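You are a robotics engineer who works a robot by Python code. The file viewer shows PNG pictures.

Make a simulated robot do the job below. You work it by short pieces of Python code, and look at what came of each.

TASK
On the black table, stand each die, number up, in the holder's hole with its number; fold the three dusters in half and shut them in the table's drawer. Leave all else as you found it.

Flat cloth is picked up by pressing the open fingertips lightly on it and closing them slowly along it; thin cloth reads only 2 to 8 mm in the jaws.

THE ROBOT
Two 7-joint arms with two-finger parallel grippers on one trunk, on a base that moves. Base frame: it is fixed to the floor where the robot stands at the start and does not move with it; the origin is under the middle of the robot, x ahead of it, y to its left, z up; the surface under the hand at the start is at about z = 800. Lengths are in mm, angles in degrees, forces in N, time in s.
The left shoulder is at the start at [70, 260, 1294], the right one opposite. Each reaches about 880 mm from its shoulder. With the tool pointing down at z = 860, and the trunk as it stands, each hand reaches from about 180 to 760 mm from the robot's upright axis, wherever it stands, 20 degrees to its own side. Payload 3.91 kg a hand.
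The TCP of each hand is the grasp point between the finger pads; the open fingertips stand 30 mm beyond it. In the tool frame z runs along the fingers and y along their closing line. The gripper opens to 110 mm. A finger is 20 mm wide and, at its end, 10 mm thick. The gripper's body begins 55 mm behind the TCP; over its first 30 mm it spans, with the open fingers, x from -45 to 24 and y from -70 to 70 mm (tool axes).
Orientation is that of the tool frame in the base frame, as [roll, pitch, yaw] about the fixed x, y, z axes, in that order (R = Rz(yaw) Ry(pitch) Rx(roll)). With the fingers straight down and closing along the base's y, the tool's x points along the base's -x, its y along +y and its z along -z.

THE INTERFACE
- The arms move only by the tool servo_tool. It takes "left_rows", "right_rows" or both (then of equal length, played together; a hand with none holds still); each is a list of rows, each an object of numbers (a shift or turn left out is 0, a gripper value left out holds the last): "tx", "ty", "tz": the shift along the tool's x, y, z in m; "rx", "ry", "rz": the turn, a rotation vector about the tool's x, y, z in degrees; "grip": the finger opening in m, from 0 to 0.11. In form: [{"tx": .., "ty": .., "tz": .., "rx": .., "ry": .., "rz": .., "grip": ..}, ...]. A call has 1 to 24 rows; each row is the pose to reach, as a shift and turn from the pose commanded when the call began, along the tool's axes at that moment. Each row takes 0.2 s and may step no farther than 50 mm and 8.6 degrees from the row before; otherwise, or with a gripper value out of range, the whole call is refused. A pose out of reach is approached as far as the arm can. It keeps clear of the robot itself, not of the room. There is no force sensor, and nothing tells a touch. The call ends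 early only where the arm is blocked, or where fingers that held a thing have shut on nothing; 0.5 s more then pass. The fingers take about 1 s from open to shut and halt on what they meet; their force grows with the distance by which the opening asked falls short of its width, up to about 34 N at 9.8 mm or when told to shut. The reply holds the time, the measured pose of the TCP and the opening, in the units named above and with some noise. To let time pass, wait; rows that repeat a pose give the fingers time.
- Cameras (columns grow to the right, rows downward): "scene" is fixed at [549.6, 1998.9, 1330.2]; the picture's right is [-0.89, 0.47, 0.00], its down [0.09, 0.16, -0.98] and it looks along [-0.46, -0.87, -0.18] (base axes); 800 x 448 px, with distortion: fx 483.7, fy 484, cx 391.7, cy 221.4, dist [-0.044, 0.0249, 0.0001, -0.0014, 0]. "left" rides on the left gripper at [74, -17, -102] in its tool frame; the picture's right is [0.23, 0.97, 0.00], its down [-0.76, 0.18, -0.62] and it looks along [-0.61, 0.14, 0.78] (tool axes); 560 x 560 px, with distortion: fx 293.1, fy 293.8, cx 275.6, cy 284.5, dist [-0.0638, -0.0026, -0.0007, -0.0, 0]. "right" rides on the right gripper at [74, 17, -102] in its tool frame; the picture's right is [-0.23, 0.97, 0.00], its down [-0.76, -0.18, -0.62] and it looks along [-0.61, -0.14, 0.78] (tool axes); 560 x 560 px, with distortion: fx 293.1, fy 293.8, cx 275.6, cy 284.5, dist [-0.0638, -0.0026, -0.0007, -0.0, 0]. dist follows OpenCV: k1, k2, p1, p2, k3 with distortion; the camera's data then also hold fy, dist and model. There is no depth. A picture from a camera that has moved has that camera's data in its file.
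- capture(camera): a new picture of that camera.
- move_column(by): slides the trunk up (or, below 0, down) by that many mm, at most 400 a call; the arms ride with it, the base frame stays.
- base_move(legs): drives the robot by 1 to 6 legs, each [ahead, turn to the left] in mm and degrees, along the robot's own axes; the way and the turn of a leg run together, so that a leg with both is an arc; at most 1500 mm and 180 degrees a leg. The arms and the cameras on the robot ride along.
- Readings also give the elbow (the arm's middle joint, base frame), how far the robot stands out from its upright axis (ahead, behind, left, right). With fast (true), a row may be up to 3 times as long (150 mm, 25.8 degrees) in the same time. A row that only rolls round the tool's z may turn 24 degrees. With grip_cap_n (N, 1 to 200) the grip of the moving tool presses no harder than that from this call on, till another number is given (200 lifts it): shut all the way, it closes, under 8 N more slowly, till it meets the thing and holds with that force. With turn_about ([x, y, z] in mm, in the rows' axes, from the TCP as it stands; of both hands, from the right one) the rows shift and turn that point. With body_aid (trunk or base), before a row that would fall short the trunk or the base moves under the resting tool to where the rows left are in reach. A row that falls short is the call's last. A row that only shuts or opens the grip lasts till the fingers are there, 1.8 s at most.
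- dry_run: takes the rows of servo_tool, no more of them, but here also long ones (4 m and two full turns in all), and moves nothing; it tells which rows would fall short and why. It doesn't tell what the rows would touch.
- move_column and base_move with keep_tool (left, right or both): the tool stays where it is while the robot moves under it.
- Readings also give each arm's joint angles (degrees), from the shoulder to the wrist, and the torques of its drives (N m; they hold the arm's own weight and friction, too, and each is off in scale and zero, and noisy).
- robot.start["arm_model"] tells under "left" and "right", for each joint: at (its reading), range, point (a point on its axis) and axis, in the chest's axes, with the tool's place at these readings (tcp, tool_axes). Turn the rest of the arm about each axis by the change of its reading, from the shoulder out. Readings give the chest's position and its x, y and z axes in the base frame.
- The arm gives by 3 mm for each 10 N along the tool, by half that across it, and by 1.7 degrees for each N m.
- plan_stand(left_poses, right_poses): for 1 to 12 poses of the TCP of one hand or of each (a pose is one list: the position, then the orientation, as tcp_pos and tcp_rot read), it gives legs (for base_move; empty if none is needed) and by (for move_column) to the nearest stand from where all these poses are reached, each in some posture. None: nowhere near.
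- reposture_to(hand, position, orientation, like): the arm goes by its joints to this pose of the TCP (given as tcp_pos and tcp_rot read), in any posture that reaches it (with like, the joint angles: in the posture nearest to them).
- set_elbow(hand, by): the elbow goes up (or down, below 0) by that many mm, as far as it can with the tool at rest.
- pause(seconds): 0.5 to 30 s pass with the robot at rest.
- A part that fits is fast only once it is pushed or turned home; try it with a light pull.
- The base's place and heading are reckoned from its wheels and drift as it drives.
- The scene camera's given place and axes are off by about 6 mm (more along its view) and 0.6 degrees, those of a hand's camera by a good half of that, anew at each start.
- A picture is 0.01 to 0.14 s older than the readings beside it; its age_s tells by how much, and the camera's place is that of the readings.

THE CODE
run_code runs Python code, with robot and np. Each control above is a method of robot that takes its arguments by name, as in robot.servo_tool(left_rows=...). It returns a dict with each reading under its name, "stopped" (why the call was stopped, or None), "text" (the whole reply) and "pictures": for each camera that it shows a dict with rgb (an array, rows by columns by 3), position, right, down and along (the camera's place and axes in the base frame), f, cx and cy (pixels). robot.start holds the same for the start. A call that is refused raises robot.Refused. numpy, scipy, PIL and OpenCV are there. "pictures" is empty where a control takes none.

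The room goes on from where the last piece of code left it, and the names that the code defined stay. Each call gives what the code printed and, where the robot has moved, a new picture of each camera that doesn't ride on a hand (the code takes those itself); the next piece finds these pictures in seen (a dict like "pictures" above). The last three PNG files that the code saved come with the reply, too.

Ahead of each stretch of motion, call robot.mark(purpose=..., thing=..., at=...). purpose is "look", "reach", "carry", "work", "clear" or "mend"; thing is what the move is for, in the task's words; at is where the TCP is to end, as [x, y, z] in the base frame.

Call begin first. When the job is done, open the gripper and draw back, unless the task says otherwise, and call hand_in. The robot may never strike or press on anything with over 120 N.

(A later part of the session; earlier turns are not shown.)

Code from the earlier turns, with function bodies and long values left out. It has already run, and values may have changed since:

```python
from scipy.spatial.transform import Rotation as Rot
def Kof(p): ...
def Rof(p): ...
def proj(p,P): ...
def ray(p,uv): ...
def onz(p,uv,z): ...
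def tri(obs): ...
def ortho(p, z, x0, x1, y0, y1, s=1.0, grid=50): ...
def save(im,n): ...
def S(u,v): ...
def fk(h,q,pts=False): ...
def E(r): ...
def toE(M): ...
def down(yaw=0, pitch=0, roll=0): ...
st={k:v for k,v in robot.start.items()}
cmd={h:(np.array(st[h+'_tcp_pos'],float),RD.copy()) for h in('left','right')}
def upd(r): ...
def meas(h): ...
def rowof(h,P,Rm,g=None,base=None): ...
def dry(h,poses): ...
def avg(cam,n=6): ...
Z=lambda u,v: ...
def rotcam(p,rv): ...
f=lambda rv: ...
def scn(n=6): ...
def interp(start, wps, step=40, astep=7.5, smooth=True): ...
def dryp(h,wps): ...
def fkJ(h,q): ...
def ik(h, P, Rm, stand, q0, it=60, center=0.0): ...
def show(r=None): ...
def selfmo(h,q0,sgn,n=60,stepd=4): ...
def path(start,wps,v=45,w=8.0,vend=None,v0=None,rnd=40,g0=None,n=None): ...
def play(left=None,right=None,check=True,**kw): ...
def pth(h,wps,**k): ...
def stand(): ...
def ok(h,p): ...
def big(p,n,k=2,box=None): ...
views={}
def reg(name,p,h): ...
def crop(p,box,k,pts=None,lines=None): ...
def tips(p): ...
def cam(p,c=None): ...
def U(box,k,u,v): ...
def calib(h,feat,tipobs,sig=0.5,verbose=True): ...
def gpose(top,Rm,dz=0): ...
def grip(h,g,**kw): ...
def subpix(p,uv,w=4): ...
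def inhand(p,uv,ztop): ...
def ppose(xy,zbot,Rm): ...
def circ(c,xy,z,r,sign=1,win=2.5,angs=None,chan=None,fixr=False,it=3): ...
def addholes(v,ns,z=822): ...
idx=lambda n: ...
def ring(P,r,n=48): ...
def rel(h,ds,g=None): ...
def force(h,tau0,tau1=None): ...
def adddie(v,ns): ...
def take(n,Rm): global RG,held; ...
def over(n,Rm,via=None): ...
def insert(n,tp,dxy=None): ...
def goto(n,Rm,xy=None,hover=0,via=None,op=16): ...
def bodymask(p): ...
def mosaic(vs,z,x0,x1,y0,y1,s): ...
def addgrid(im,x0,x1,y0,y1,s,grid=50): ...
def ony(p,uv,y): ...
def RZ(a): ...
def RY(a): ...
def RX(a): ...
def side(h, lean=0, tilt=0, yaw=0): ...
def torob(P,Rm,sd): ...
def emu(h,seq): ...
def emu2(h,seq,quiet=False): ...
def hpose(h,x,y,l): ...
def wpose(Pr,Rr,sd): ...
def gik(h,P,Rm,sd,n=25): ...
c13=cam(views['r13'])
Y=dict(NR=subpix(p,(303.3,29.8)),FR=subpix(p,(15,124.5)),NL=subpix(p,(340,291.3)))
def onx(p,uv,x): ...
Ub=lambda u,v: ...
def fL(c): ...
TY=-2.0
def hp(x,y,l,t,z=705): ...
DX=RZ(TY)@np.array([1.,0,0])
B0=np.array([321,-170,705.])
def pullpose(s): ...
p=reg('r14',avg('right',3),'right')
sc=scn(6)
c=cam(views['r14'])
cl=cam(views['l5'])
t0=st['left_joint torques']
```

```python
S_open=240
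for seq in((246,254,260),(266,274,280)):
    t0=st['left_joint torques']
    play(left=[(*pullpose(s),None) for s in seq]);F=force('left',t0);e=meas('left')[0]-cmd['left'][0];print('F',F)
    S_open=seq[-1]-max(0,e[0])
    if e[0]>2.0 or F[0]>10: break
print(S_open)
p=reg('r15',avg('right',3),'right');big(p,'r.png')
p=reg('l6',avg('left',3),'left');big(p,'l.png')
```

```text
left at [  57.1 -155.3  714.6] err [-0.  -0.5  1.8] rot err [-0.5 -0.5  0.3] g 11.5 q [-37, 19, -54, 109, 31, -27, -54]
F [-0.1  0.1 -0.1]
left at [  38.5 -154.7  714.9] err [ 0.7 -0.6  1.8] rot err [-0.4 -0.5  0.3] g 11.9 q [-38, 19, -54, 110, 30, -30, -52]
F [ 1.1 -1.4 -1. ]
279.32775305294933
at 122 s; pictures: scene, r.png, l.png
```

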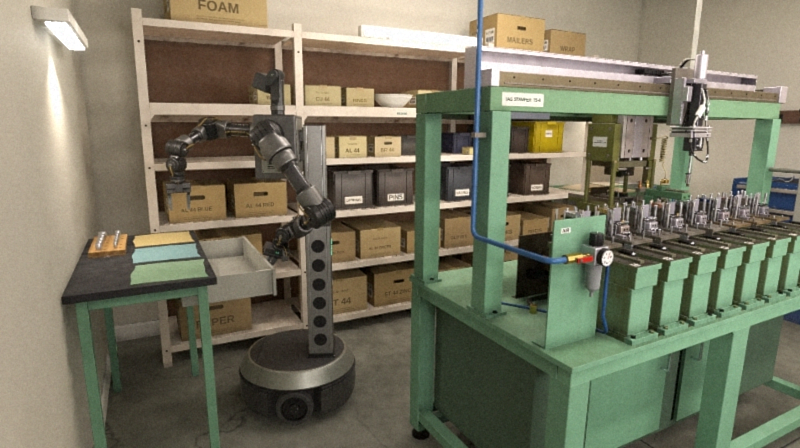

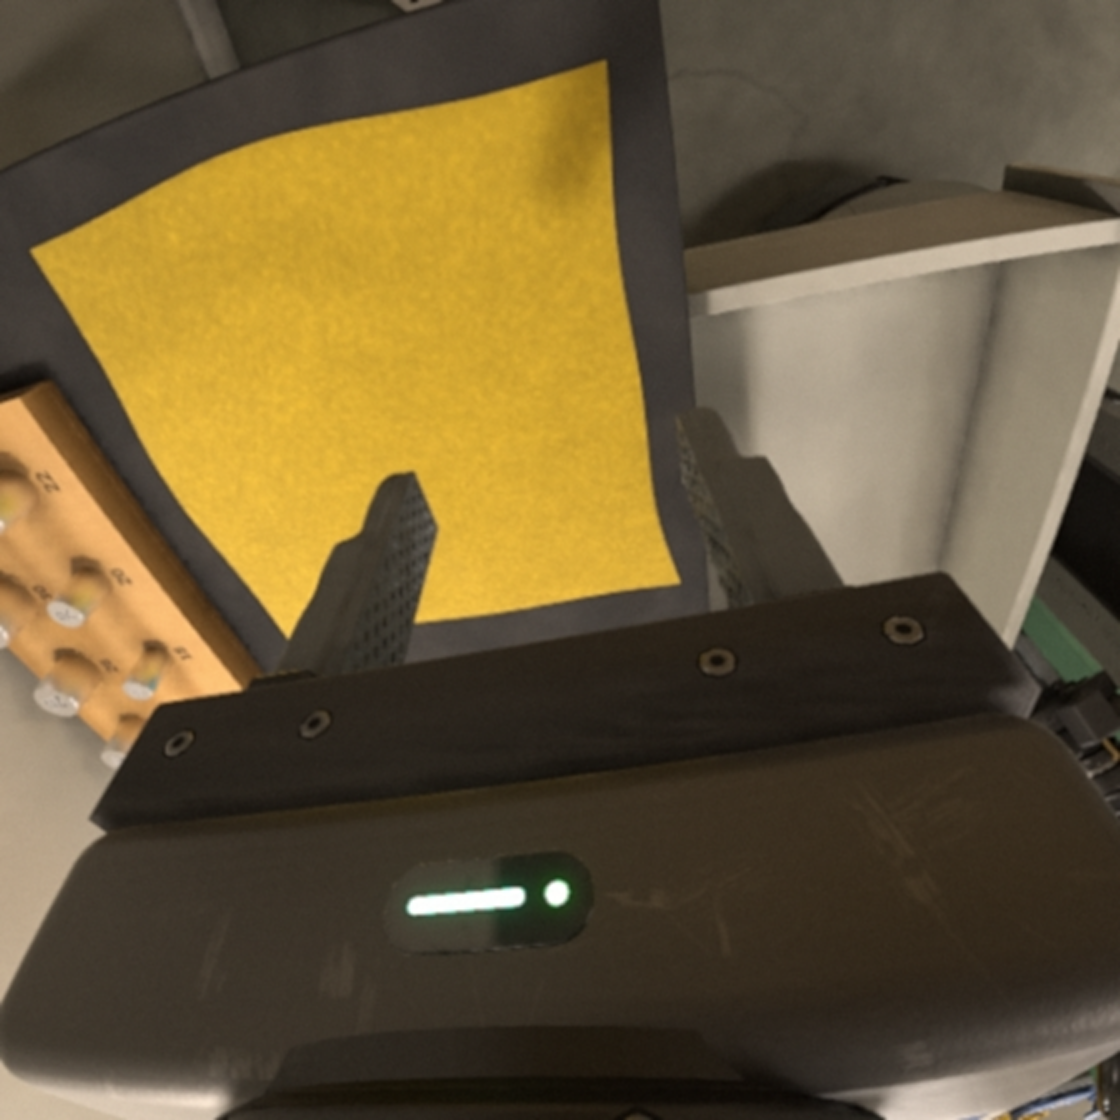

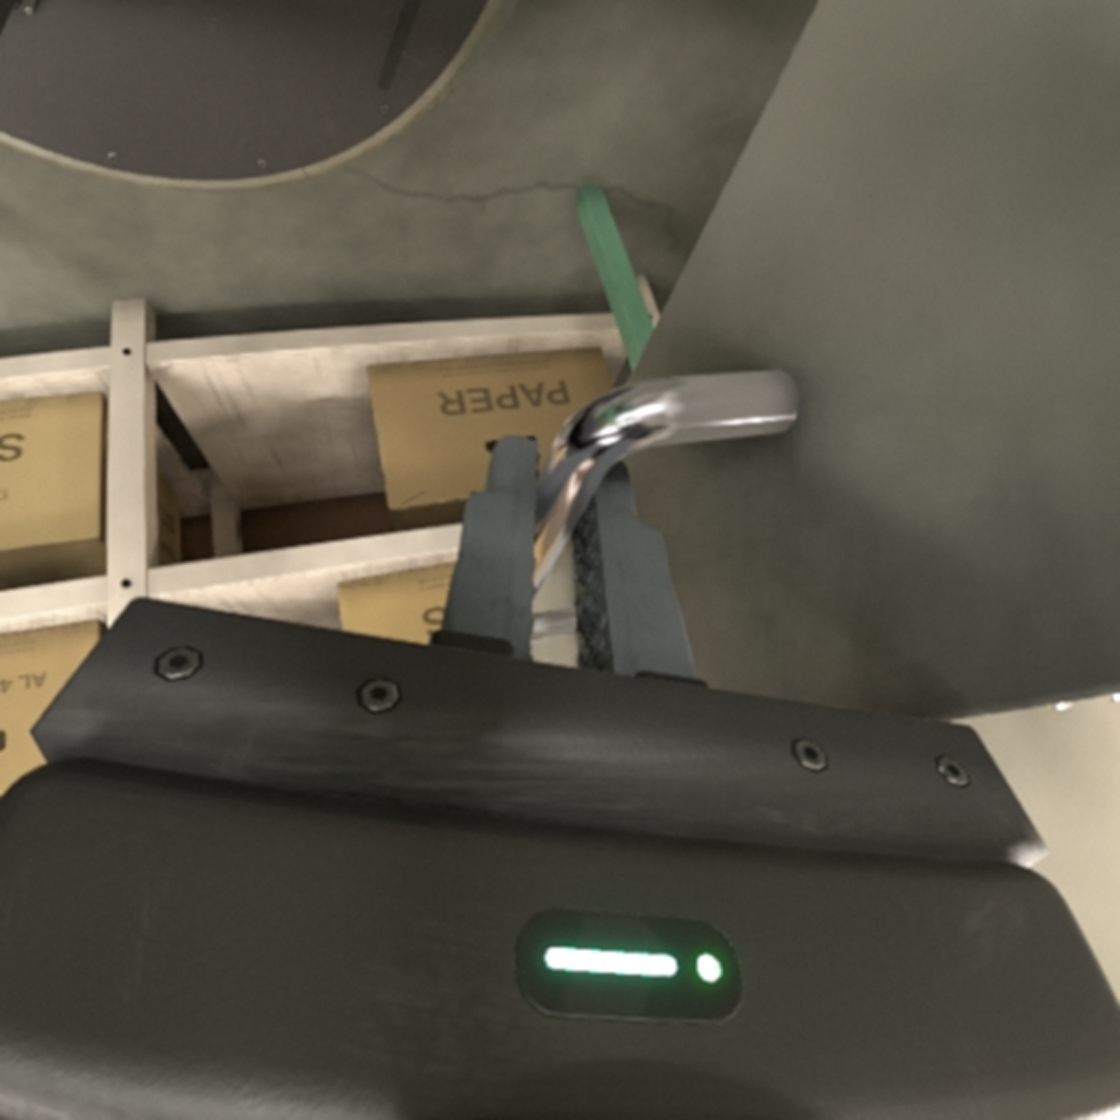

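```python
s0=stand();print(s0)
def sidew(h,lean=0,tilt=0): return side(h,lean,tilt,yaw=TY)
QL=np.array([96,10,-116,87,65,7,-66.]);QR=np.array([96,10,-116,87,-65,7,66.])
def chain(h,seq,q=None):
    q=(QL if h=='left' else QR) if q is None else q;out=[]
    for P,Rm,sd in seq:
        q,e,Pt,mg=ik(h,P,Rm,sd,q,it=60,center=0.6);out.append('%s e%.0f m%.0f j%d'%(q.round().astype(int).tolist(),e,mg.min(),mg.argmin()+1))
    return out
for bz in(1294,1230):
  for name,yl,yr,dl,dr,hds in(('yellow',-410,-610,-285,-485,(-23,-32)),('blue',-105,-310,-103,-308,(0,)),('green',190,-15,75,-125,(20,28))):
    for hd in hds:
        sd=(s0[0],s0[1],hd,bz);print(bz,name,hd)
        for h,y,d in(('left',yl,dl),('right',yr,dr)):
            seq=[((x_,y_,z_),sidew(h),sd) for x_,y_,z_ in((458,y,828),(458,y,950),(300,d,800),(180,d,712))]
            print('  ',h,' | '.join(chain(h,seq)))
```

```text
(-85.0, -175.8, np.float64(-22.86005584002553), 1293.7)
1294 yellow -23
   left [62, -21, -147, 2, 54, 86, -172] e332 m0 j3 | [66, -23, -147, 2, 84, 115, -142] e211 m0 j2 | [50, -23, -147, 2, 84, 115, -94] e373 m0 j2 | [30, -23, -147, 2, 84, 115, -103] e423 m0 j2
   right [77, -4, -145, 25, -47, 38, 31] e0 m2 j3 | [92, 5, -126, 46, -64, 26, 26] e0 m20 j5 | [75, 15, -115, 87, -60, -13, 51] e0 m24 j5 | [59, 24, -114, 95, -54, -31, 47] e0 m30 j5
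1294 yellow -32
   left [52, -16, -147, 2, 84, 114, -146] e306 m0 j3 | [69, -14, -147, 2, 84, 115, -121] e200 m0 j3 | [61, -19, -147, 21, 84, 115, -63] e451 m0 j3 | [33, -23, -147, 2, 84, 115, -85] e438 m0 j2
   right [75, -16, -147, 15, -22, 57, 55] e177 m0 j3 | [88, -16, -147, 25, -50, 52, 32] e43 m0 j3 | [75, 3, -115, 76, -61, -9, 44] e0 m23 j5 | [61, 14, -115, 87, -56, -27, 41] e0 m28 j5
1294 blue 0
   left [32, -8, -38, 69, 56, -106, -110] e0 m9 j6 | [34, -8, -28, 90, 16, -115, -79] e57 m0 j6 | [8, 2, -40, 103, 19, -109, -70] e0 m6 j6 | [-6, 9, -50, 103, 20, -93, -61] e0 m22 j6
   right [80, 11, -117, 75, -60, -3, 67] e0 m24 j5 | [95, 14, -116, 89, -65, 5, 77] e0 m19 j5 | [74, 16, -119, 105, -61, -23, 89] e0 m23 j5 | [54, 16, -119, 105, -60, -43, 88] e0 m24 j5
1294 green 20
   left [79, 1, -125, 41, -57, 17, 26] e0 m22 j3 | [93, 8, -119, 59, -66, 16, 32] e0 m18 j5 | [74, 11, -116, 91, -61, -16, 57] e0 m23 j5 | [58, 19, -116, 98, -57, -35, 54] e0 m27 j5
   right [77, -5, -115, 53, -63, 3, 84] e0 m18 j2 | [92, -1, -114, 71, -68, 10, 95] e0 m16 j5 | [73, 9, -118, 102, -63, -23, 114] e0 m21 j5 | [54, 2, -118, 96, -65, -39, 116] e0 m19 j5
1294 green 28
   left [75, -17, -147, 20, -45, 43, 34] e41 m0 j3 | [91, -9, -128, 40, -64, 29, 26] e0 m14 j2 | [74, 2, -115, 81, -62, -12, 50] e0 m22 j5 | [59, 11, -116, 91, -58, -31, 48] e0 m26 j5
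   right [78, 8, -114, 68, -62, -2, 92] e0 m22 j5 | [93, 11, -114, 84, -67, 6, 103] e0 m17 j5 | [73, 17, -119, 109, -63, -26, 120] e0 m21 j5 | [53, 8, -118, 101, -64, -42, 123] e0 m20 j5
1230 yellow -23
   left [58, -23, -147, 2, 84, 114, -153] e278 m0 j2 | [75, -22, -147, 2, 84, 115, -133] e151 m0 j3 | [71, -23, -147, 31, 84, 115, -62] e432 m0 j2 | [41, -23, -147, 2, 84, 115, -80] e439 m0 j2
   right [85, 2, -129, 37, -60, 27, 23] e0 m18 j3 | [99, 6, -125, 51, -68, 28, 26] e0 m16 j5 | [84, 16, -117, 97, -63, -9, 59] e0 m21 j5 | [69, 24, -118, 107, -59, -29, 59] e0 m25 j5
1230 yellow -32
   left [61, -15, -147, 2, 84, 115, -132] e236 m0 j3 | [81, -11, -147, 10, 84, 115, -107] e216 m0 j3 | [78, -23, -147, 49, 84, 115, -34] e506 m0 j2 | [53, -23, -147, 20, 84, 115, -52] e485 m0 j2
   right [82, -16, -147, 20, -39, 54, 40] e100 m0 j3 | [96, -15, -147, 30, -55, 53, 29] e12 m0 j3 | [84, 4, -117, 86, -62, -4, 52] e0 m22 j5 | [71, 14, -118, 100, -60, -24, 54] e0 m24 j5
1230 blue 0
   left [34, -4, -39, 82, 40, -115, -94] e13 m0 j6 | [38, -11, -23, 95, 9, -115, -74] e119 m0 j6 | [9, -1, -35, 112, 8, -115, -64] e35 m0 j6 | [-5, 9, -48, 115, 8, -105, -51] e0 m10 j6
   right [88, 13, -117, 83, -62, 1, 73] e0 m22 j5 | [104, 15, -117, 93, -66, 12, 80] e0 m18 j5 | [84, 15, -121, 115, -62, -18, 99] e0 m22 j5 | [66, 12, -125, 118, -64, -39, 107] e0 m20 j5
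1230 green 20
   left [88, 5, -128, 55, -57, 19, 35] e0 m19 j3 | [101, 8, -123, 65, -65, 23, 37] e0 m19 j5 | [85, 11, -118, 100, -62, -10, 66] e0 m22 j5 | [69, 17, -121, 110, -61, -31, 68] e0 m23 j5
   right [85, -3, -115, 64, -66, 6, 91] e0 m18 j5 | [101, -1, -116, 76, -68, 17, 100] e0 m16 j5 | [83, 8, -120, 112, -64, -17, 124] e0 m20 j5 | [65, -2, -123, 109, -68, -33, 134] e0 m16 j5
1230 green 28
   left [84, -13, -135, 31, -58, 33, 26] e0 m10 j2 | [99, -7, -126, 47, -67, 32, 28] e0 m16 j2 | [84, 2, -117, 91, -63, -7, 59] e0 m21 j5 | [69, 10, -120, 104, -62, -27, 62] e0 m22 j5
   right [86, 10, -115, 78, -65, 2, 99] e0 m19 j5 | [102, 11, -116, 88, -67, 13, 107] e0 m17 j5 | [83, 15, -121, 119, -63, -21, 131] e0 m21 j5 | [65, 3, -124, 114, -67, -37, 142] e0 m17 j5
at 122 s; pictures: none, as the robot has not moved
```

```python
QL=QR.copy()
for bz in(1294,1230):
  for name,yl,yr,dl,dr,hds in(('yellow',-410,-610,-285,-485,(-23,-30)),('blue',-105,-310,-103,-308,(0,))):
    for hd in hds:
        sd=(s0[0],s0[1],hd,bz);print(bz,name,hd)
        for h,y,d in(('left',yl,dl),):
            seq=[((x_,y_,z_),sidew(h),sd) for x_,y_,z_ in((458,y,828),(458,y,950),(300,d,800),(180,d,712))]
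            print('  ',h,' | '.join(chain(h,seq)))
a,Ra=cmd['left']
for mid in([(a-Ra[:,2]*45,Ra),((70,-110,860),side('left',10,10))],):
    pp=pth('left',mid+[((250,-250,900),sidew('left')),((456,-410,900),sidew('left'))]);print(len(pp),ok('left',pp)[1])
    pp=pth('left',mid);print(len(pp),ok('left',pp)[1])
    q=st['left_joint angles']
    for P,R_,g in pp: q,e,Pt,mg=ik('left',P,R_,s0,q,it=25,center=0.3)
    print(q.round(),e)
    for tg in((456,-410,900),(400,-350,930)):
        q1,e,Pt,mg=ik('left',tg,sidew('left'),s0,QL,center=0.6);print(q1.round(),e)
        for t in np.linspace(0,1,9):
            pos,Ro,Pt,J=fkJ('left',q+(q1-q)*t);W=lambda v:(RZ(s0[2])@v+[s0[0],s0[1],s0[3]]).round();print('  ',W(pos),W(pos+30*Ro[:,2]),W(Pt[3]),(RZ(s0[2])@Ro[:,2]).round(2))
```

```text
1294 yellow -23
   left [75, -18, -126, 30, -61, 19, 78] e0 m5 j2 | [91, -10, -116, 54, -69, 16, 88] e0 m13 j2 | [73, 4, -116, 95, -64, -19, 111] e0 m20 j5 | [54, -3, -116, 88, -65, -35, 113] e0 m19 j5
1294 yellow -30
   left [77, -3, -115, 50, -63, 5, 84] e0 m20 j2 | [92, 2, -114, 68, -68, 11, 96] e0 m16 j5 | [73, 11, -117, 102, -63, -22, 117] e0 m21 j5 | [54, 2, -116, 93, -64, -37, 119] e0 m20 j5
1294 blue 0
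   left [79, 2, -117, 68, -61, 0, 66] e0 m23 j5 | [94, 5, -115, 83, -66, 7, 76] e0 m18 j5 | [74, 7, -119, 100, -62, -21, 90] e0 m22 j5 | [55, 6, -120, 100, -63, -40, 91] e0 m21 j5
1230 yellow -23
   left [84, -13, -118, 45, -66, 14, 83] e0 m10 j2 | [99, -9, -117, 60, -69, 22, 92] e0 m14 j2 | [83, 3, -118, 105, -64, -14, 121] e0 m20 j5 | [66, -6, -120, 101, -68, -29, 129] e0 m16 j5
1230 yellow -30
   left [85, 0, -115, 61, -66, 8, 92] e0 m18 j5 | [101, 2, -116, 73, -68, 18, 100] e0 m16 j5 | [83, 10, -119, 111, -64, -17, 127] e0 m20 j5 | [66, -2, -121, 106, -67, -31, 136] e0 m17 j5
1230 blue 0
   left [87, 4, -117, 77, -63, 3, 72] e0 m21 j5 | [103, 6, -116, 88, -66, 14, 80] e0 m18 j5 | [84, 6, -120, 110, -63, -15, 100] e0 m21 j5 | [66, 1, -125, 112, -66, -35, 109] e0 m18 j5
17 left hand would fall short: row 4, 5, 6, 7, 8, 9, 10, 11, 12, 13, 14, 15, 16, 17 (row 4: the arm would meet the robot's body; short by 37.0 mm and 7.0 degrees; another posture of the arm reaches the last pose; with body_aid the robot looks for a place from which the rows are in reach)
6 left hand would fall short: row 4, 5, 6 (row 4: the arm would meet the robot's body; short by 23.0 mm and 4.0 degrees; the last pose is in reach with the trunk moved by 50.0 mm; with body_aid the robot looks for a place from which the rows are in reach)
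[ -51.  -23.  -29.  144.   84.  -56. -169.] 82.1861713466546
[  85.  -12. -118.   47.  -67.   14.   84.] 2.2404208214292714e-07
   [ 69. -79. 834.] [ 74. -82. 805.] [-211.  -15. 1057.] [ 0.17 -0.11 -0.98]
   [ 198. -232.  869.] [ 213. -242.  845.] [-140.  -42.  995.] [ 0.5  -0.33 -0.8 ]
   [ 250. -399.  974.] [ 270. -418.  961.] [-55. -73. 957.] [ 0.65 -0.63 -0.43]
   [ 197. -536. 1077.] [ 211. -563. 1076.] [  36. -106.  945.] [ 0.46 -0.89 -0.03]
   [  84. -612. 1098.] [  84. -642. 1102.] [ 128. -138.  960.] [ 0.   -0.99  0.13]
   [  13. -623. 1013.] [   0. -650. 1010.] [ 213. -166. 1001.] [-0.43 -0.9  -0.08]
   [  68. -582.  886.] [  51. -602.  871.] [ 285. -187. 1066.] [-0.55 -0.66 -0.52]
   [ 245. -508.  826.] [ 235. -518.  800.] [ 340. -200. 1150.] [-0.33 -0.33 -0.88]
   [ 456. -410.  900.] [ 456. -410.  870.] [ 372. -202. 1247.] [-0.  0. -1.]
[  91.    0. -114.   83.  -66.    4.  105.] 0.00012143163981102531
   [ 69. -79. 834.] [ 74. -82. 805.] [-211.  -15. 1057.] [ 0.17 -0.11 -0.98]
   [ 214. -218.  889.] [ 230. -228.  866.] [-134.  -34.  989.] [ 0.54 -0.35 -0.76]
   [ 275. -363. 1016.] [ 296. -382. 1006.] [-41. -58. 947.] [ 0.69 -0.64 -0.34]
   [ 226. -479. 1141.] [ 240. -506. 1144.] [ 62. -85. 935.] [ 0.48 -0.87  0.1 ]
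   [ 109. -544. 1183.] [ 109. -572. 1192.] [ 165. -111.  955.] [-0.   -0.96  0.28]
   [  21. -554. 1113.] [   7. -580. 1115.] [ 260. -132. 1005.] [-0.47 -0.88  0.07]
   [  45. -520.  985.] [  27. -540.  972.] [ 338. -145. 1082.] [-0.62 -0.67 -0.41]
   [ 195. -451.  898.] [ 183. -462.  873.] [ 393. -146. 1180.] [-0.39 -0.36 -0.84]
   [ 400. -350.  930.] [ 400. -350.  900.] [ 419. -135. 1290.] [-0.  0. -1.]
at 122 s; pictures: scene
```

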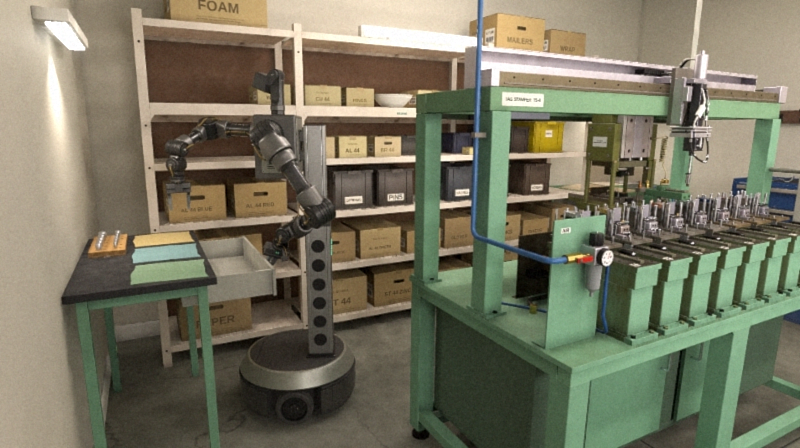

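```python
def W(v,sd=None): sd=sd or stand();return RZ(sd[2])@v+[sd[0],sd[1],sd[3]]
def trace(h,q0,q1,n=9,pr=True):
    out=[]
    for t in np.linspace(0,1,n):
        pos,Ro,Pt,J=fkJ(h,np.array(q0)+(np.array(q1)-np.array(q0))*t);out.append((W(pos),W(pos+30*Ro[:,2]),W(Pt[3])))
        if pr: print('  ',[x.round().astype(int).tolist() for x in out[-1]])
    return out
for wps in ([(a-Ra[:,2]*40,Ra),((45,-100,815),side('left',22,35,TY)),((200,-130,850),side('left',20,35,TY))],
            [(a-Ra[:,2]*40,Ra),((45,-100,815),side('left',15,45,TY)),((230,-180,850),side('left',20,45,TY))],
            [(a-Ra[:,2]*40,Ra),((45,-80,815),side('left',15,45,TY)),((230,-80,850),side('left',20,45,TY))]):
    pp=pth('left',wps);print(len(pp),ok('left',pp)[1][:150])
    q=st['left_joint angles']
    for P,R_,g in pp: q,e,Pt,mg=ik('left',P,R_,s0,q,it=25,center=0.0)
    print(q.round(),e,Pt[3].round())
    for qq,el in selfmo('left',q,-1,80)[::8]: print('     ',qq.round().astype(int).tolist(),W(el).round())
```

```text
8 every row is in reach
[-15.  45. -56. 138.  11. -55. -17.] 0.02649976585261453 [ 128.  289. 1014.]
      [-13, 46, -58, 138, 13, -55, -18] [ 135.  289. 1015.]
      [1, 49, -80, 138, 32, -55, -21] [ 192.  279. 1023.]
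      [15, 49, -103, 139, 49, -54, -25] [ 243.  254. 1028.]
      [29, 44, -124, 139, 67, -53, -28] [ 291.  213. 1031.]
      [40, 35, -145, 140, 87, -51, -30] [ 330.  151. 1031.]
      [47, 22, -163, 141, 109, -48, -31] [ 351.   70. 1030.]
      [49, 7, -181, 142, 130, -45, -30] [ 343.  -22. 1025.]
      [47, -8, -199, 143, 150, -42, -25] [ 299. -104. 1017.]
      [40, -22, -219, 143, 169, -40, -19] [ 229. -158. 1004.]
      [28, -31, -241, 143, 186, -40, -12] [ 151. -177.  988.]
9 every row is in reach
[ -7.  43. -52. 131.  -6. -44.  -1.] 0.028182410232914065 [ 161.  265. 1000.]
      [-5, 44, -55, 131, -4, -44, -1] [ 169.  265. 1003.]
      [10, 48, -78, 131, 13, -44, -1] [ 232.  259. 1025.]
      [26, 49, -101, 131, 28, -44, -1] [ 287.  236. 1045.]
      [40, 44, -124, 131, 44, -44, 0] [ 337.  196. 1062.]
      [52, 35, -146, 131, 62, -45, 0] [ 377.  133. 1078.]
      [59, 22, -165, 131, 83, -45, 1] [ 398.   51. 1086.]
      [61, 7, -182, 131, 106, -45, 1] [ 387.  -38. 1083.]
      [58, -7, -199, 131, 128, -46, 1] [ 345. -117. 1069.]
      [51, -20, -217, 131, 151, -46, 0] [ 280. -171. 1047.]
      [40, -30, -236, 131, 171, -46, -1] [ 207. -195. 1021.]
9 every row is in reach
[-19.  59. -47. 133.   1. -29.  -2.] 0.006260711876405024 [ 158.  345. 1086.]
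      [-17, 60, -50, 133, 3, -29, -2] [ 165.  345. 1088.]
      [-1, 64, -74, 133, 15, -29, -2] [ 214.  337. 1103.]
      [17, 65, -98, 133, 27, -29, -2] [ 255.  321. 1112.]
      [34, 62, -122, 133, 39, -28, -2] [ 296.  295. 1118.]
      [48, 55, -145, 133, 54, -28, -3] [ 340.  252. 1119.]
      [56, 43, -166, 133, 74, -28, -3] [ 379.  185. 1111.]
      [58, 28, -183, 134, 96, -28, -3] [ 395.  100. 1090.]
      [54, 13, -199, 134, 119, -27, -3] [ 376.   15. 1057.]
      [47, -1, -216, 134, 142, -27, -3] [ 326.  -53. 1019.]
      [37, -12, -233, 134, 164, -26, -2] [255. -92. 982.]
at 122 s; pictures: scene
```

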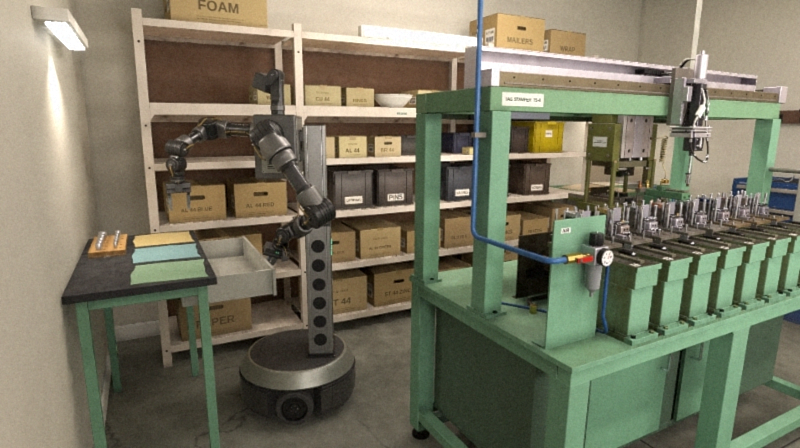

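```python
for q in([-15,45,-56,138,11,-55,-17],[-7,43,-52,131,-6,-44,-1],[-19,59,-47,133,1,-29,-2]):
    for tg in((440,-390,930),(400,-330,950)):
        q1,e,Pt,mg=ik('left',tg,sidew('left'),s0,QL,center=0.6);print(q,q1.round(),e);trace('left',q,q1,7)
```

```text
[-15, 45, -56, 138, 11, -55, -17] [  90.   -6. -115.   64.  -67.   11.   93.] 5.988667270030842e-05
   [[195, -131, 848], [202, -149, 825], [125, 289, 1013]]
   [[194, -241, 834], [198, -264, 814], [184, 213, 973]]
   [[185, -331, 827], [182, -355, 810], [255, 127, 969]]
   [[188, -385, 817], [179, -407, 798], [325, 38, 1004]]
   [[231, -404, 810], [221, -420, 787], [379, -45, 1074]]
   [[325, -402, 837], [317, -409, 809], [405, -116, 1171]]
   [[440, -390, 930], [440, -390, 900], [397, -172, 1280]]
[-15, 45, -56, 138, 11, -55, -17] [  94.    3. -115.   90.  -66.    5.  107.] 0.0001816971217919091
   [[195, -131, 848], [202, -149, 825], [125, 289, 1013]]
   [[197, -239, 862], [201, -262, 843], [191, 220, 980]]
   [[185, -321, 878], [182, -347, 862], [268, 142, 981]]
   [[179, -366, 881], [170, -389, 864], [342, 64, 1020]]
   [[207, -375, 874], [195, -392, 852], [401, -8, 1095]]
   [[286, -360, 885], [278, -368, 857], [431, -69, 1196]]
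   [[400, -330, 950], [400, -330, 920], [428, -116, 1310]]
[-7, 43, -52, 131, -6, -44, -1] [  90.   -6. -115.   64.  -67.   11.   93.] 5.988667270030842e-05
   [[230, -178, 846], [236, -200, 826], [158, 265, 1000]]
   [[219, -272, 835], [220, -296, 817], [216, 189, 974]]
   [[205, -344, 829], [200, -368, 812], [282, 107, 980]]
   [[209, -386, 822], [198, -407, 802], [343, 24, 1020]]
   [[250, -401, 820], [238, -415, 796], [387, -53, 1089]]
   [[334, -399, 847], [326, -405, 819], [407, -120, 1180]]
   [[440, -390, 930], [440, -390, 900], [397, -172, 1280]]
[-7, 43, -52, 131, -6, -44, -1] [  94.    3. -115.   90.  -66.    5.  107.] 0.0001816971217919091
   [[230, -178, 846], [236, -200, 826], [158, 265, 1000]]
   [[220, -269, 862], [221, -294, 845], [223, 197, 980]]
   [[203, -335, 877], [198, -359, 861], [294, 123, 992]]
   [[198, -368, 881], [188, -389, 863], [359, 51, 1036]]
   [[226, -372, 878], [214, -388, 856], [408, -16, 1110]]
   [[298, -357, 892], [290, -365, 864], [433, -72, 1205]]
   [[400, -330, 950], [400, -330, 920], [428, -116, 1310]]
[-19, 59, -47, 133, 1, -29, -2] [  90.   -6. -115.   64.  -67.   11.   93.] 5.988667270030842e-05
   [[231, -80, 848], [237, -101, 828], [156, 344, 1084]]
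   [[224, -173, 815], [226, -197, 797], [194, 276, 1021]]
   [[215, -265, 802], [210, -289, 786], [257, 186, 992]]
   [[216, -333, 800], [205, -354, 782], [327, 85, 1009]]
   [[250, -370, 805], [236, -385, 783], [384, -14, 1071]]
   [[330, -385, 838], [321, -392, 810], [411, -102, 1168]]
   [[440, -390, 930], [440, -390, 900], [397, -172, 1280]]
[-19, 59, -47, 133, 1, -29, -2] [  94.    3. -115.   90.  -66.    5.  107.] 0.0001816971217919091
   [[231, -80, 848], [237, -101, 828], [156, 344, 1084]]
   [[225, -176, 843], [226, -201, 827], [201, 281, 1029]]
   [[213, -262, 853], [208, -287, 838], [268, 200, 1007]]
   [[206, -320, 863], [194, -342, 847], [341, 111, 1028]]
   [[226, -345, 869], [212, -361, 848], [403, 23, 1093]]
   [[293, -345, 886], [283, -353, 859], [435, -54, 1193]]
   [[400, -330, 950], [400, -330, 920], [428, -116, 1310]]
at 122 s; pictures: none, as the robot has not moved
```

```python
robot.mark(purpose='clear',thing="the drawer's handle",at=[230,-180,860])
grip('left',34)
a,Ra=cmd['left']
pL=pth('left',[(a-Ra[:,2]*40,Ra,34),((45,-100,815),side('left',15,45,TY),40),((230,-180,862),side('left',20,45,TY),56)],vend=14)
pR=pth('right',[((450,-612,945),sidew('right'),56)],n=len(pL))
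play(left=pL,right=pR)
tg=np.array([410,-335,950.])
q1,e,Pt,mg=ik('left',tg,sidew('left'),stand(),QL,center=0.6);print(q1.round(),e);tr=trace('left',st['left_joint angles'],q1,9)
assert min(t[1][2] for t in tr)>825
robot.mark(purpose='reach',thing='yellow duster',at=tg.tolist())
r=robot.reposture_to(hand='left',position=tg.tolist(),orientation=toE(sidew('left')).tolist(),like=q1.tolist());upd(r);show()
cmd['left']=(tg.copy(),sidew('left'))
p=reg('r16',avg('right',4),'right');big(p,'r.png')
p=reg('l7',avg('left',4),'left');big(p,'l.png')
```

```text
grip 33.8 None
left at [ 230.7 -180.4  862.2] err [ 0.7 -0.4  0.2] rot err [0.1 0.2 0.4] g 54.7 q [-5, 44, -54, 134, -6, -46, 1]
right at [ 450.3 -612.   945.1] err [0.3 0.  0.1] rot err [-0.2  0.   0.2] g 57.6 q [92, 7, -125, 50, -63, 23, 27]
[  94.    3. -115.   87.  -66.    6.  105.] 0.00017056397330844332
   [[230, -181, 862], [237, -202, 842], [170, 265, 1004]]
   [[224, -248, 868], [227, -272, 850], [216, 214, 987]]
   [[213, -303, 875], [211, -328, 859], [266, 160, 987]]
   [[204, -343, 879], [197, -367, 862], [317, 105, 1005]]
   [[205, -365, 877], [194, -387, 859], [363, 51, 1041]]
   [[224, -372, 874], [213, -389, 852], [400, -1, 1093]]
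   [[268, -367, 877], [257, -378, 851], [424, -47, 1158]]
   [[333, -354, 899], [327, -359, 870], [434, -87, 1231]]
   [[410, -335, 950], [410, -335, 920], [426, -119, 1309]]
left [410.3, -335.4, 950.2] [180.0, 0.2, 87.9] g 54.7 q [92.6, 3.7, -111.9, 86.3, -68.3, 3.9, 103.7] elb [428.0, -115.0, 1300.0]
right [450.3, -612.1, 945.2] [-179.9, -0.3, -91.8] g 57.6 q [92.1, 6.8, -125.4, 50.0, -63.1, 23.2, 27.1] elb [220.0, -608.0, 1291.0]
base [-84.7, -172.6, -22.9] chest [-85.3, -176.1, 1294.6] clock 129.1 stopped None
at 129 s; pictures: scene, r.png, l.png
```

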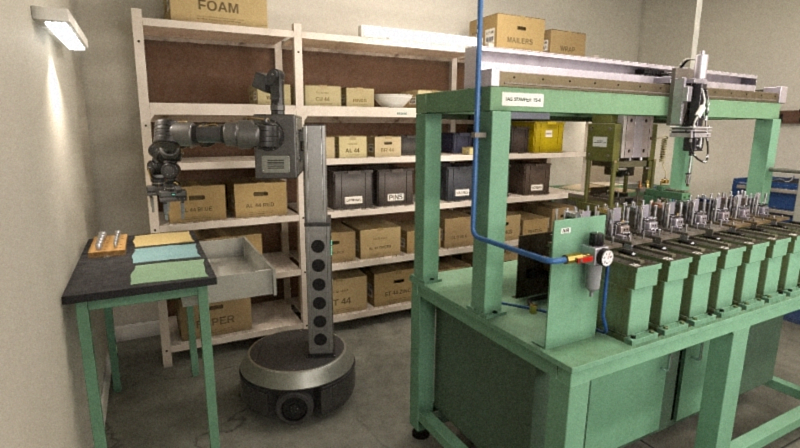

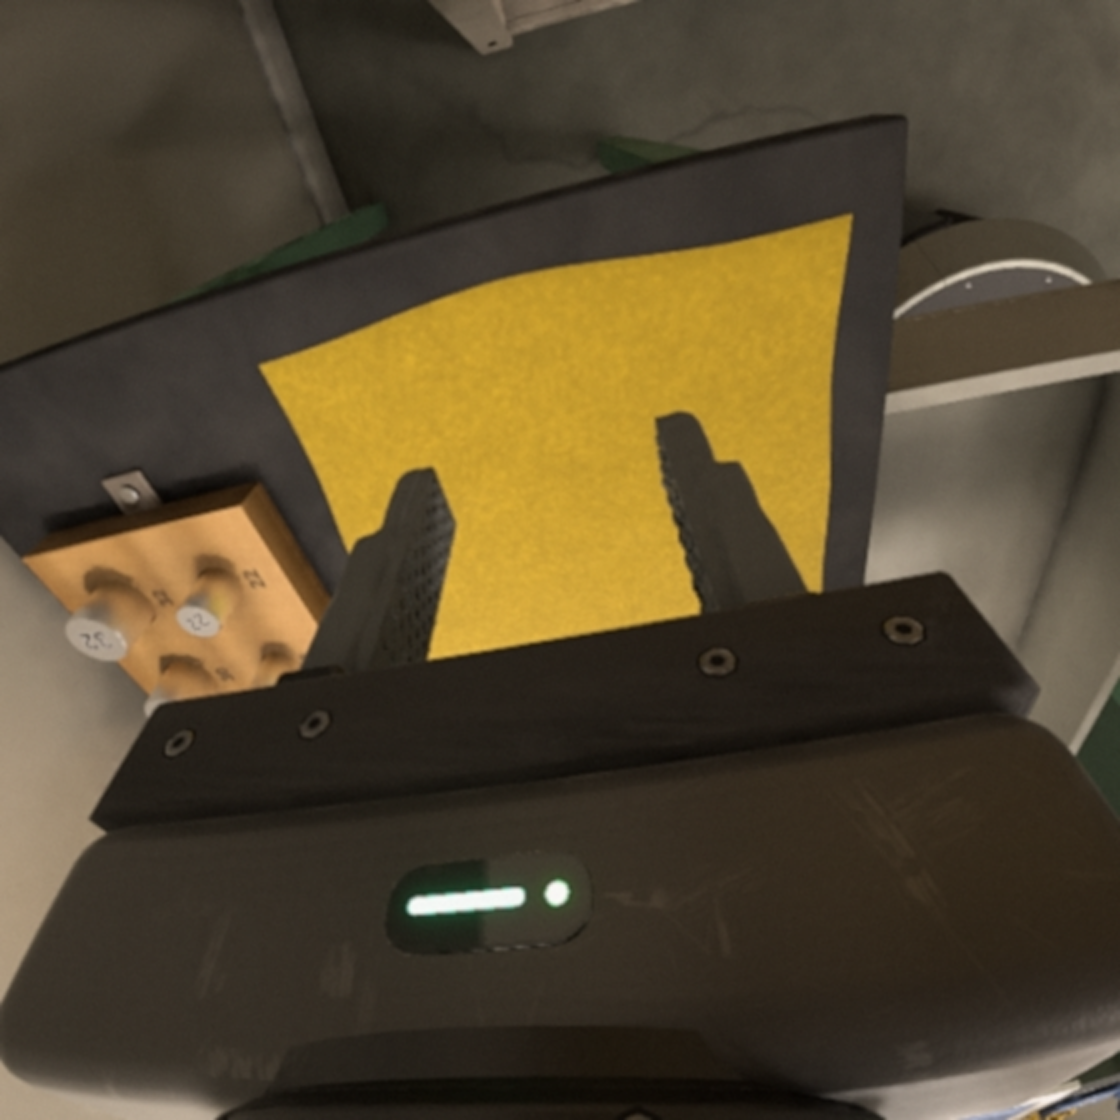

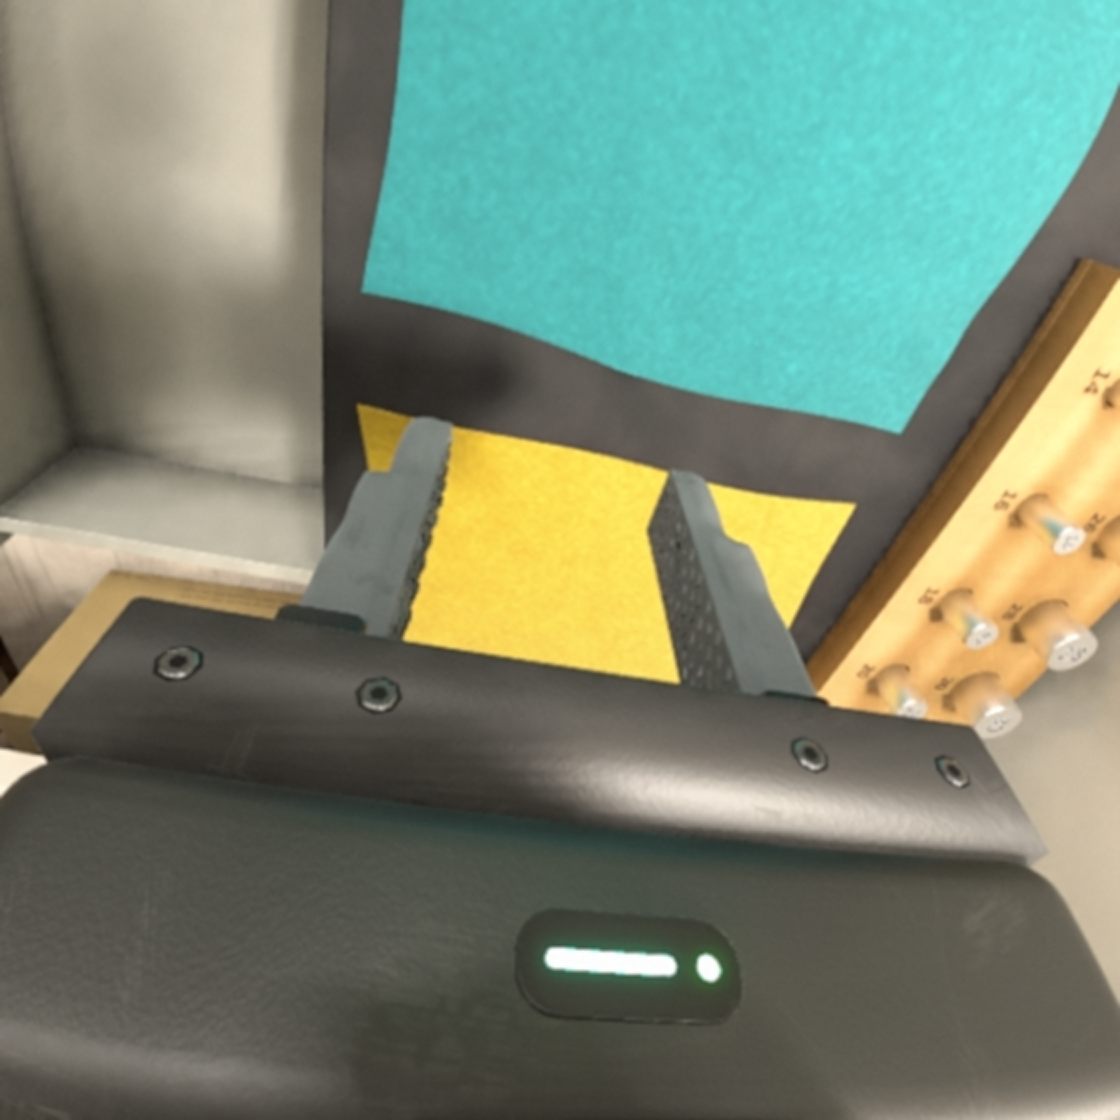

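```python
cl=cam(views['l7']);cr=cam(views['r16'])
def corner(v,uv,z=800.5): return onz(cam(views[v]),subpix(views[v],(uv[0]/2-.25,uv[1]/2-.25),3),z)[0]
YC=dict(NL=corner('l7',(356,403)),FL=corner('l7',(856,504)),NR=corner('r16',(853,213)),FR=corner('r16',(258,365)))
print({k:v.round(1) for k,v in YC.items()})
print('blue',corner('l7',(362,292)).round(1),corner('l7',(901,434)).round(1))
print('NR',tri([(cr,subpix(views['r16'],(426,106.3),3)),(c13,Y['NR'])]),'FR',tri([(cr,subpix(views['r16'],(129,182.3),3)),(c13,Y['FR'])]),'NL',tri([(cl,subpix(views['l7'],(178,201.3),3)),(c13,Y['NL'])]))
for z in(655,660,665,670): print(z,'corner',onz(cl,(36,224),z).round(),'side/floor',onz(cl,(158,243),z).round(),'front/floor l',onz(cl,(5,80),z).round(),'r',onz(cam(views['r15']),[(498,150),(472,270)],z)[:,:2].round().tolist())
for z in(755,760): print(z,'side top',onz(cl,[(2,258),(150,285)],z)[:,:2].round().tolist(),onz(cr,[(443,206),(558,185)],z)[:,:2].round().tolist())
B=(60,650,-700,-180,1.8)
save(np.hstack([ortho(cl,800.5,*B),ortho(cr,800.5,*B)])[:,:1800],'a.png')
```

```text
{'NL': array([ 327.7, -381.7,  800.5]), 'FL': array([ 578.6, -387.7,  800.5]), 'NR': array([ 325.7, -630.8,  800.5]), 'FR': array([ 576.6, -637.7,  800.5])}
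blue [ 329.7 -332.5  800.5] [ 580.1 -346.7  800.5]
NR (array([ 324.91701148, -630.4014276 ,  798.64205235]), [0.011295228967410286, 0.012100676714183752]) FR (array([ 577.88157465, -637.25850487,  798.40736732]), [0.09344936362963886, 0.09495252672504667]) NL (array([ 328.19445788, -382.05127402,  799.92414544]), [0.7225237060838963, 0.5369804395741733])
655 corner [[  64. -527.  655.]] side/floor [[ 256. -528.  655.]] front/floor l [[  74. -327.  655.]] r [[74.0, -453.0], [82.0, -246.0]]
660 corner [[  68. -524.  660.]] side/floor [[ 258. -524.  660.]] front/floor l [[  78. -326.  660.]] r [[77.0, -455.0], [85.0, -250.0]]
665 corner [[  72. -520.  665.]] side/floor [[ 260. -521.  665.]] front/floor l [[  82. -325.  665.]] r [[80.0, -457.0], [88.0, -255.0]]
670 corner [[  76. -517.  670.]] side/floor [[ 262. -517.  670.]] front/floor l [[  86. -324.  670.]] r [[84.0, -458.0], [91.0, -259.0]]
755 side top [[83.0, -520.0], [277.0, -528.0]] [[286.0, -517.0], [158.0, -512.0]]
760 side top [[88.0, -516.0], [279.0, -524.0]] [[289.0, -520.0], [162.0, -515.0]]
at 129 s; pictures: a.png
```

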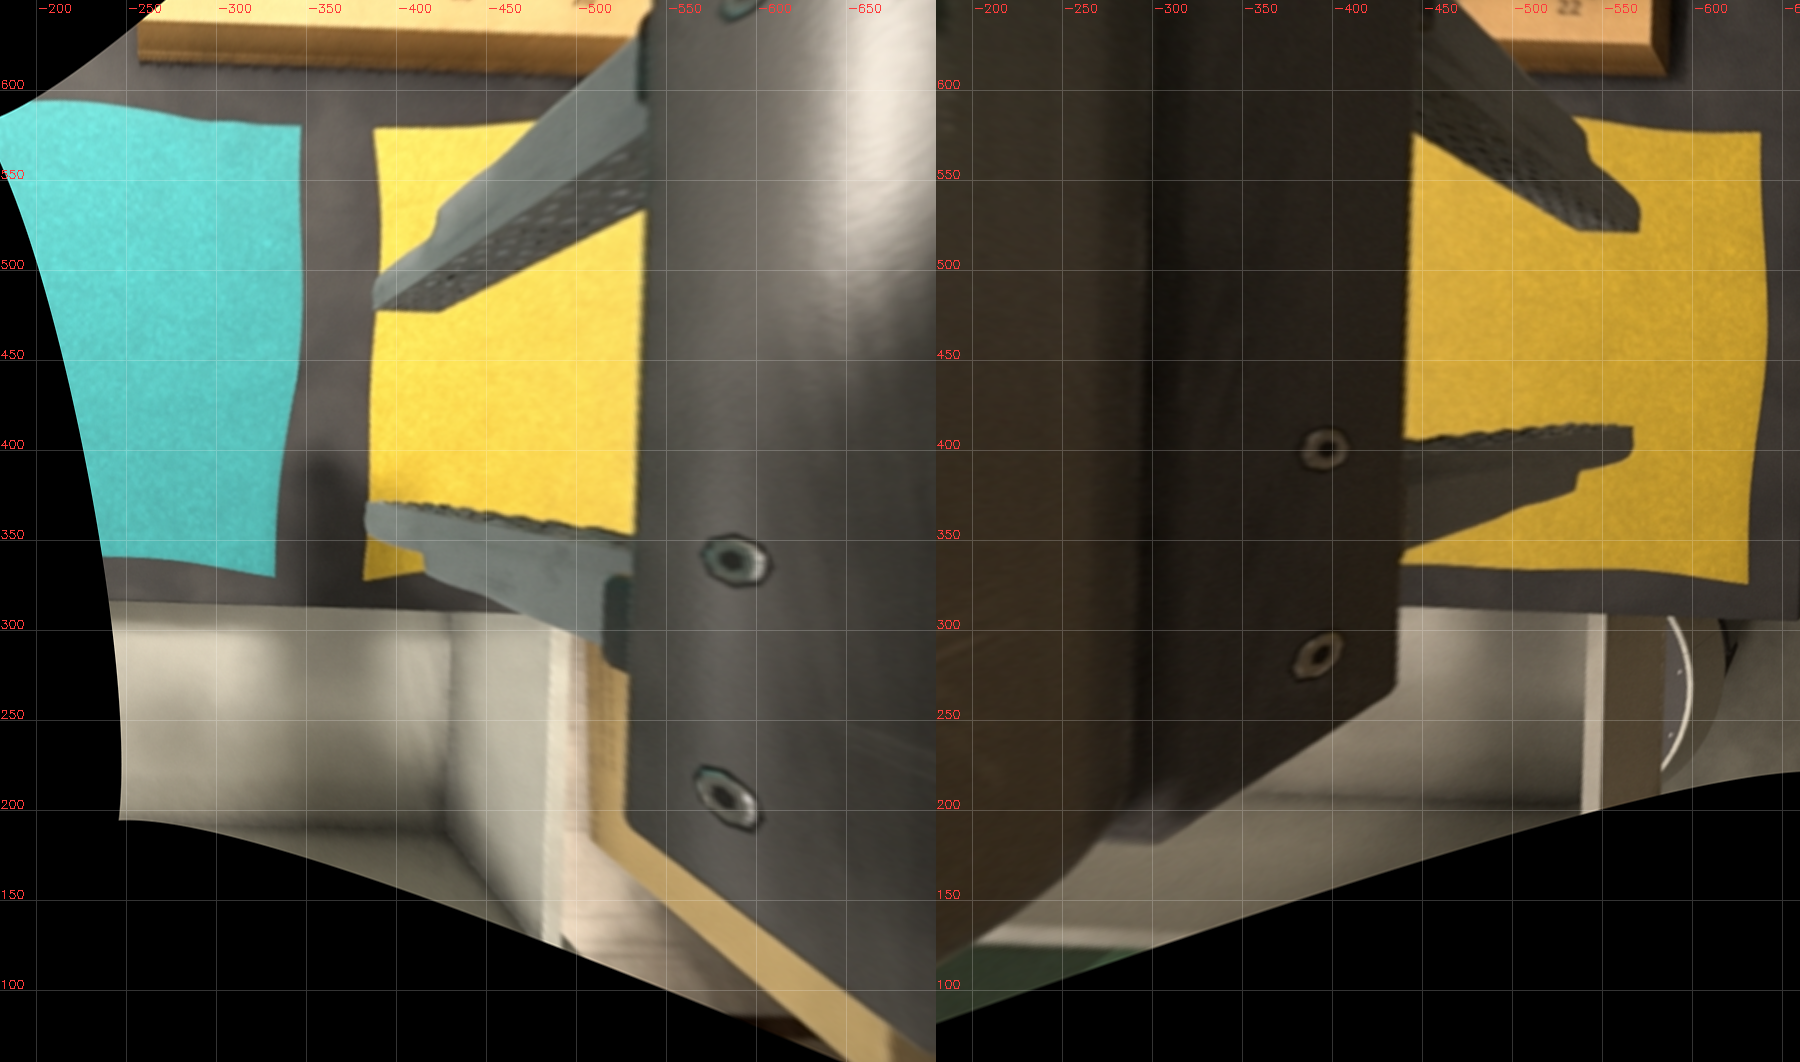

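```python
PL=np.array([455,-411,827.5]);PR=np.array([453.3,-615,827.5])
robot.mark(purpose='reach',thing='yellow duster',at=PL.tolist())
r=robot.move_column(by=-50);upd(r);show()
for h in cmd: cmd[h]=(meas(h)[0],sidew(h)); print(h,Rot.from_matrix(meas(h)[1]@sidew(h).T).as_rotvec(degrees=True).round(2))
def both(wl,wr,**k):
    n=max(len(pth('left',wl,**k)),len(pth('right',wr,**k)));k['n']=n
    return dict(left=pth('left',wl,**k),right=pth('right',wr,**k))
play(**both([(PL+[0,0,35],sidew('left'),56),(PL,sidew('left'),56)],[(PR+[0,0,35],sidew('right'),56),(PR,sidew('right'),56)],vend=3,rnd=30))
print(st['left_joint torques'],st['right_joint torques'])
p=reg('r17',avg('right',3),'right');q=reg('l8',avg('left',3),'left')
save(np.hstack([crop(cam(q),(60,60,500,380),2),crop(cam(p),(60,60,500,380),2)]),'a.png')
```

```text
left [409.7, -335.2, 900.6] [179.9, 0.2, 87.9] g 54.7 q [92.8, 3.6, -112.2, 86.4, -67.9, 4.0, 103.8] elb [428.0, -115.0, 1252.0]
right [450.1, -611.7, 895.8] [-179.9, -0.2, -91.8] g 57.6 q [92.3, 6.7, -126.1, 50.2, -62.4, 23.7, 27.7] elb [220.0, -608.0, 1242.0]
base [-84.7, -172.6, -22.9] chest [-85.7, -175.8, 1245.4] clock 130.3 stopped None
left [-0.2  -0.09 -0.1 ]
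right [-0.2  -0.09  0.2 ]
left at [ 455.1 -410.4  831.3] err [0.1 0.6 3.8] rot err [-0.2 -0.1 -0.2] g 54.7 q [83, -14, -122, 45, -63, 16, 85]
right at [ 453.1 -615.3  831.5] err [-0.2 -0.3  4. ] rot err [-0.4 -0.2  0.2] g 55.8 q [84, 2, -130, 37, -58, 26, 24]
[22.96, -0.36, 4.45, -1.18, 0.1, 0.09, -0.08] [21.48, 0.66, 2.92, -2.35, -0.09, 0.37, -0.04]
at 132 s; pictures: scene, a.png
```

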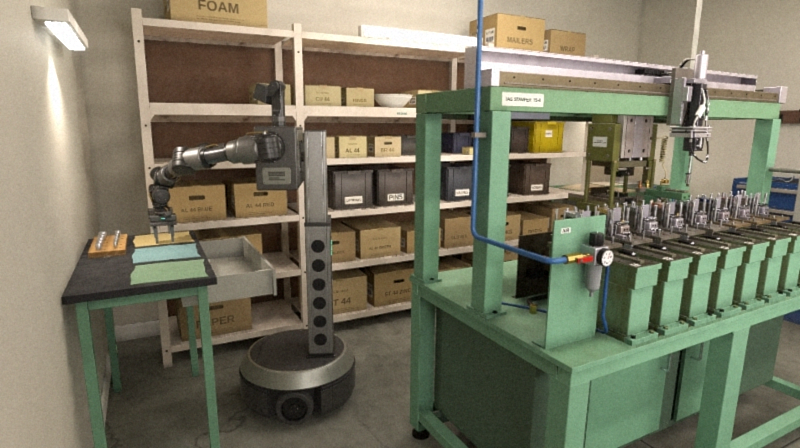

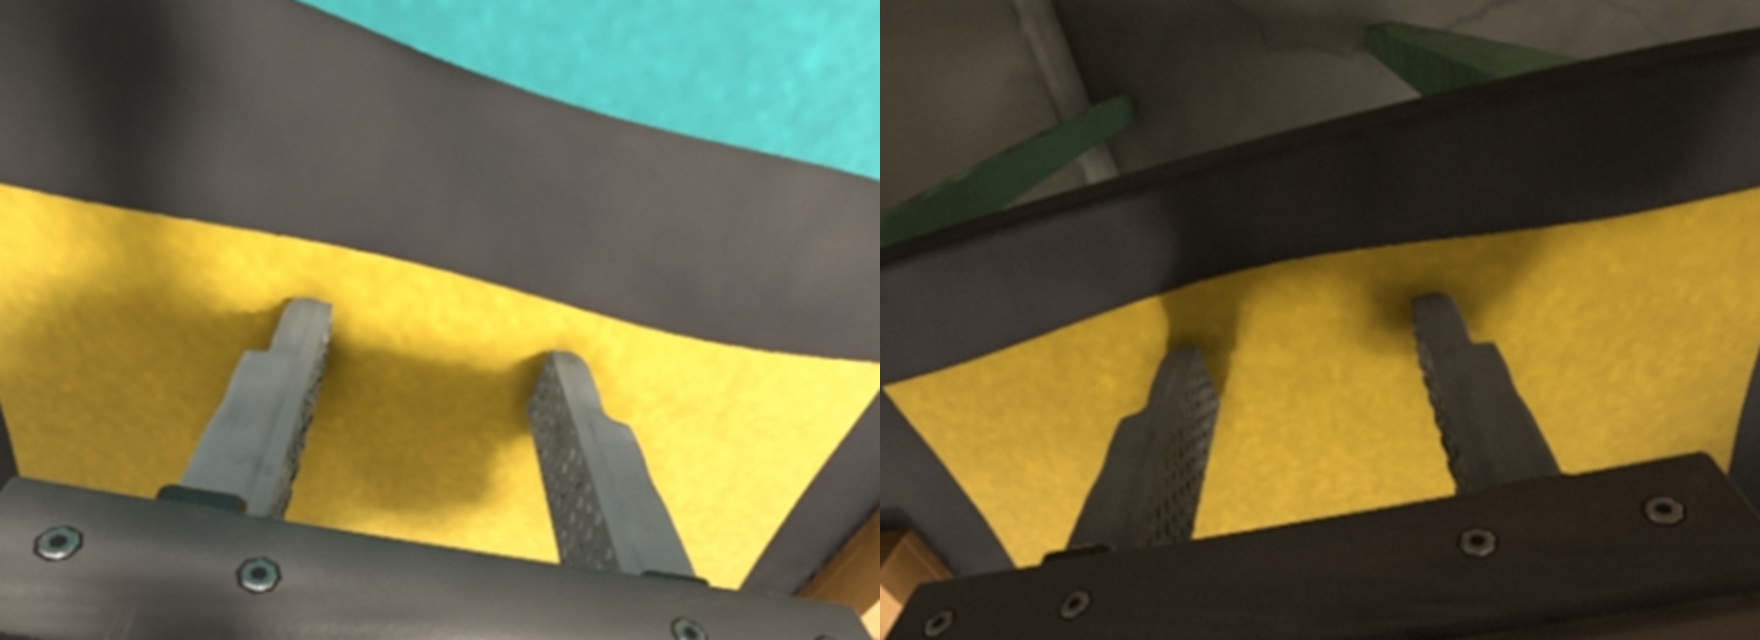

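```python
def pinch(dz=0,gs=(51,46,41,36,31,26,21,16,11,0,0,0)):
    play(**{h:[(cmd[h][0]+[0,0,dz],cmd[h][1],g) for g in gs] for h in('left','right')})
def look2(nl,nr,box=(60,60,500,380),k=2,f='a.png'):
    p=reg(nr,avg('right',3),'right');q=reg(nl,avg('left',3),'left')
    save(np.hstack([crop(cam(q),box,k),crop(cam(p),box,k)]),f)
robot.mark(purpose='work',thing='yellow duster',at=(PL+[0,0,2]).tolist())
pinch(2)
look2('l9','r18')
sc=scn(4);save(crop(sc,(60,190,300,320),5),'s.png')
```

```text
left at [ 456.2 -411.3  831.4] err [ 1.2 -0.3  1.9] rot err [-0.  -0.3  0.2] g 2.5 q [83, -14, -122, 44, -63, 16, 85]
right at [ 453.6 -614.5  831.5] err [0.3 0.5 2. ] rot err [-0.1 -0.3  0.1] g 2.5 q [84, 2, -130, 38, -58, 26, 24]
at 142 s; pictures: scene, a.png, s.png
```

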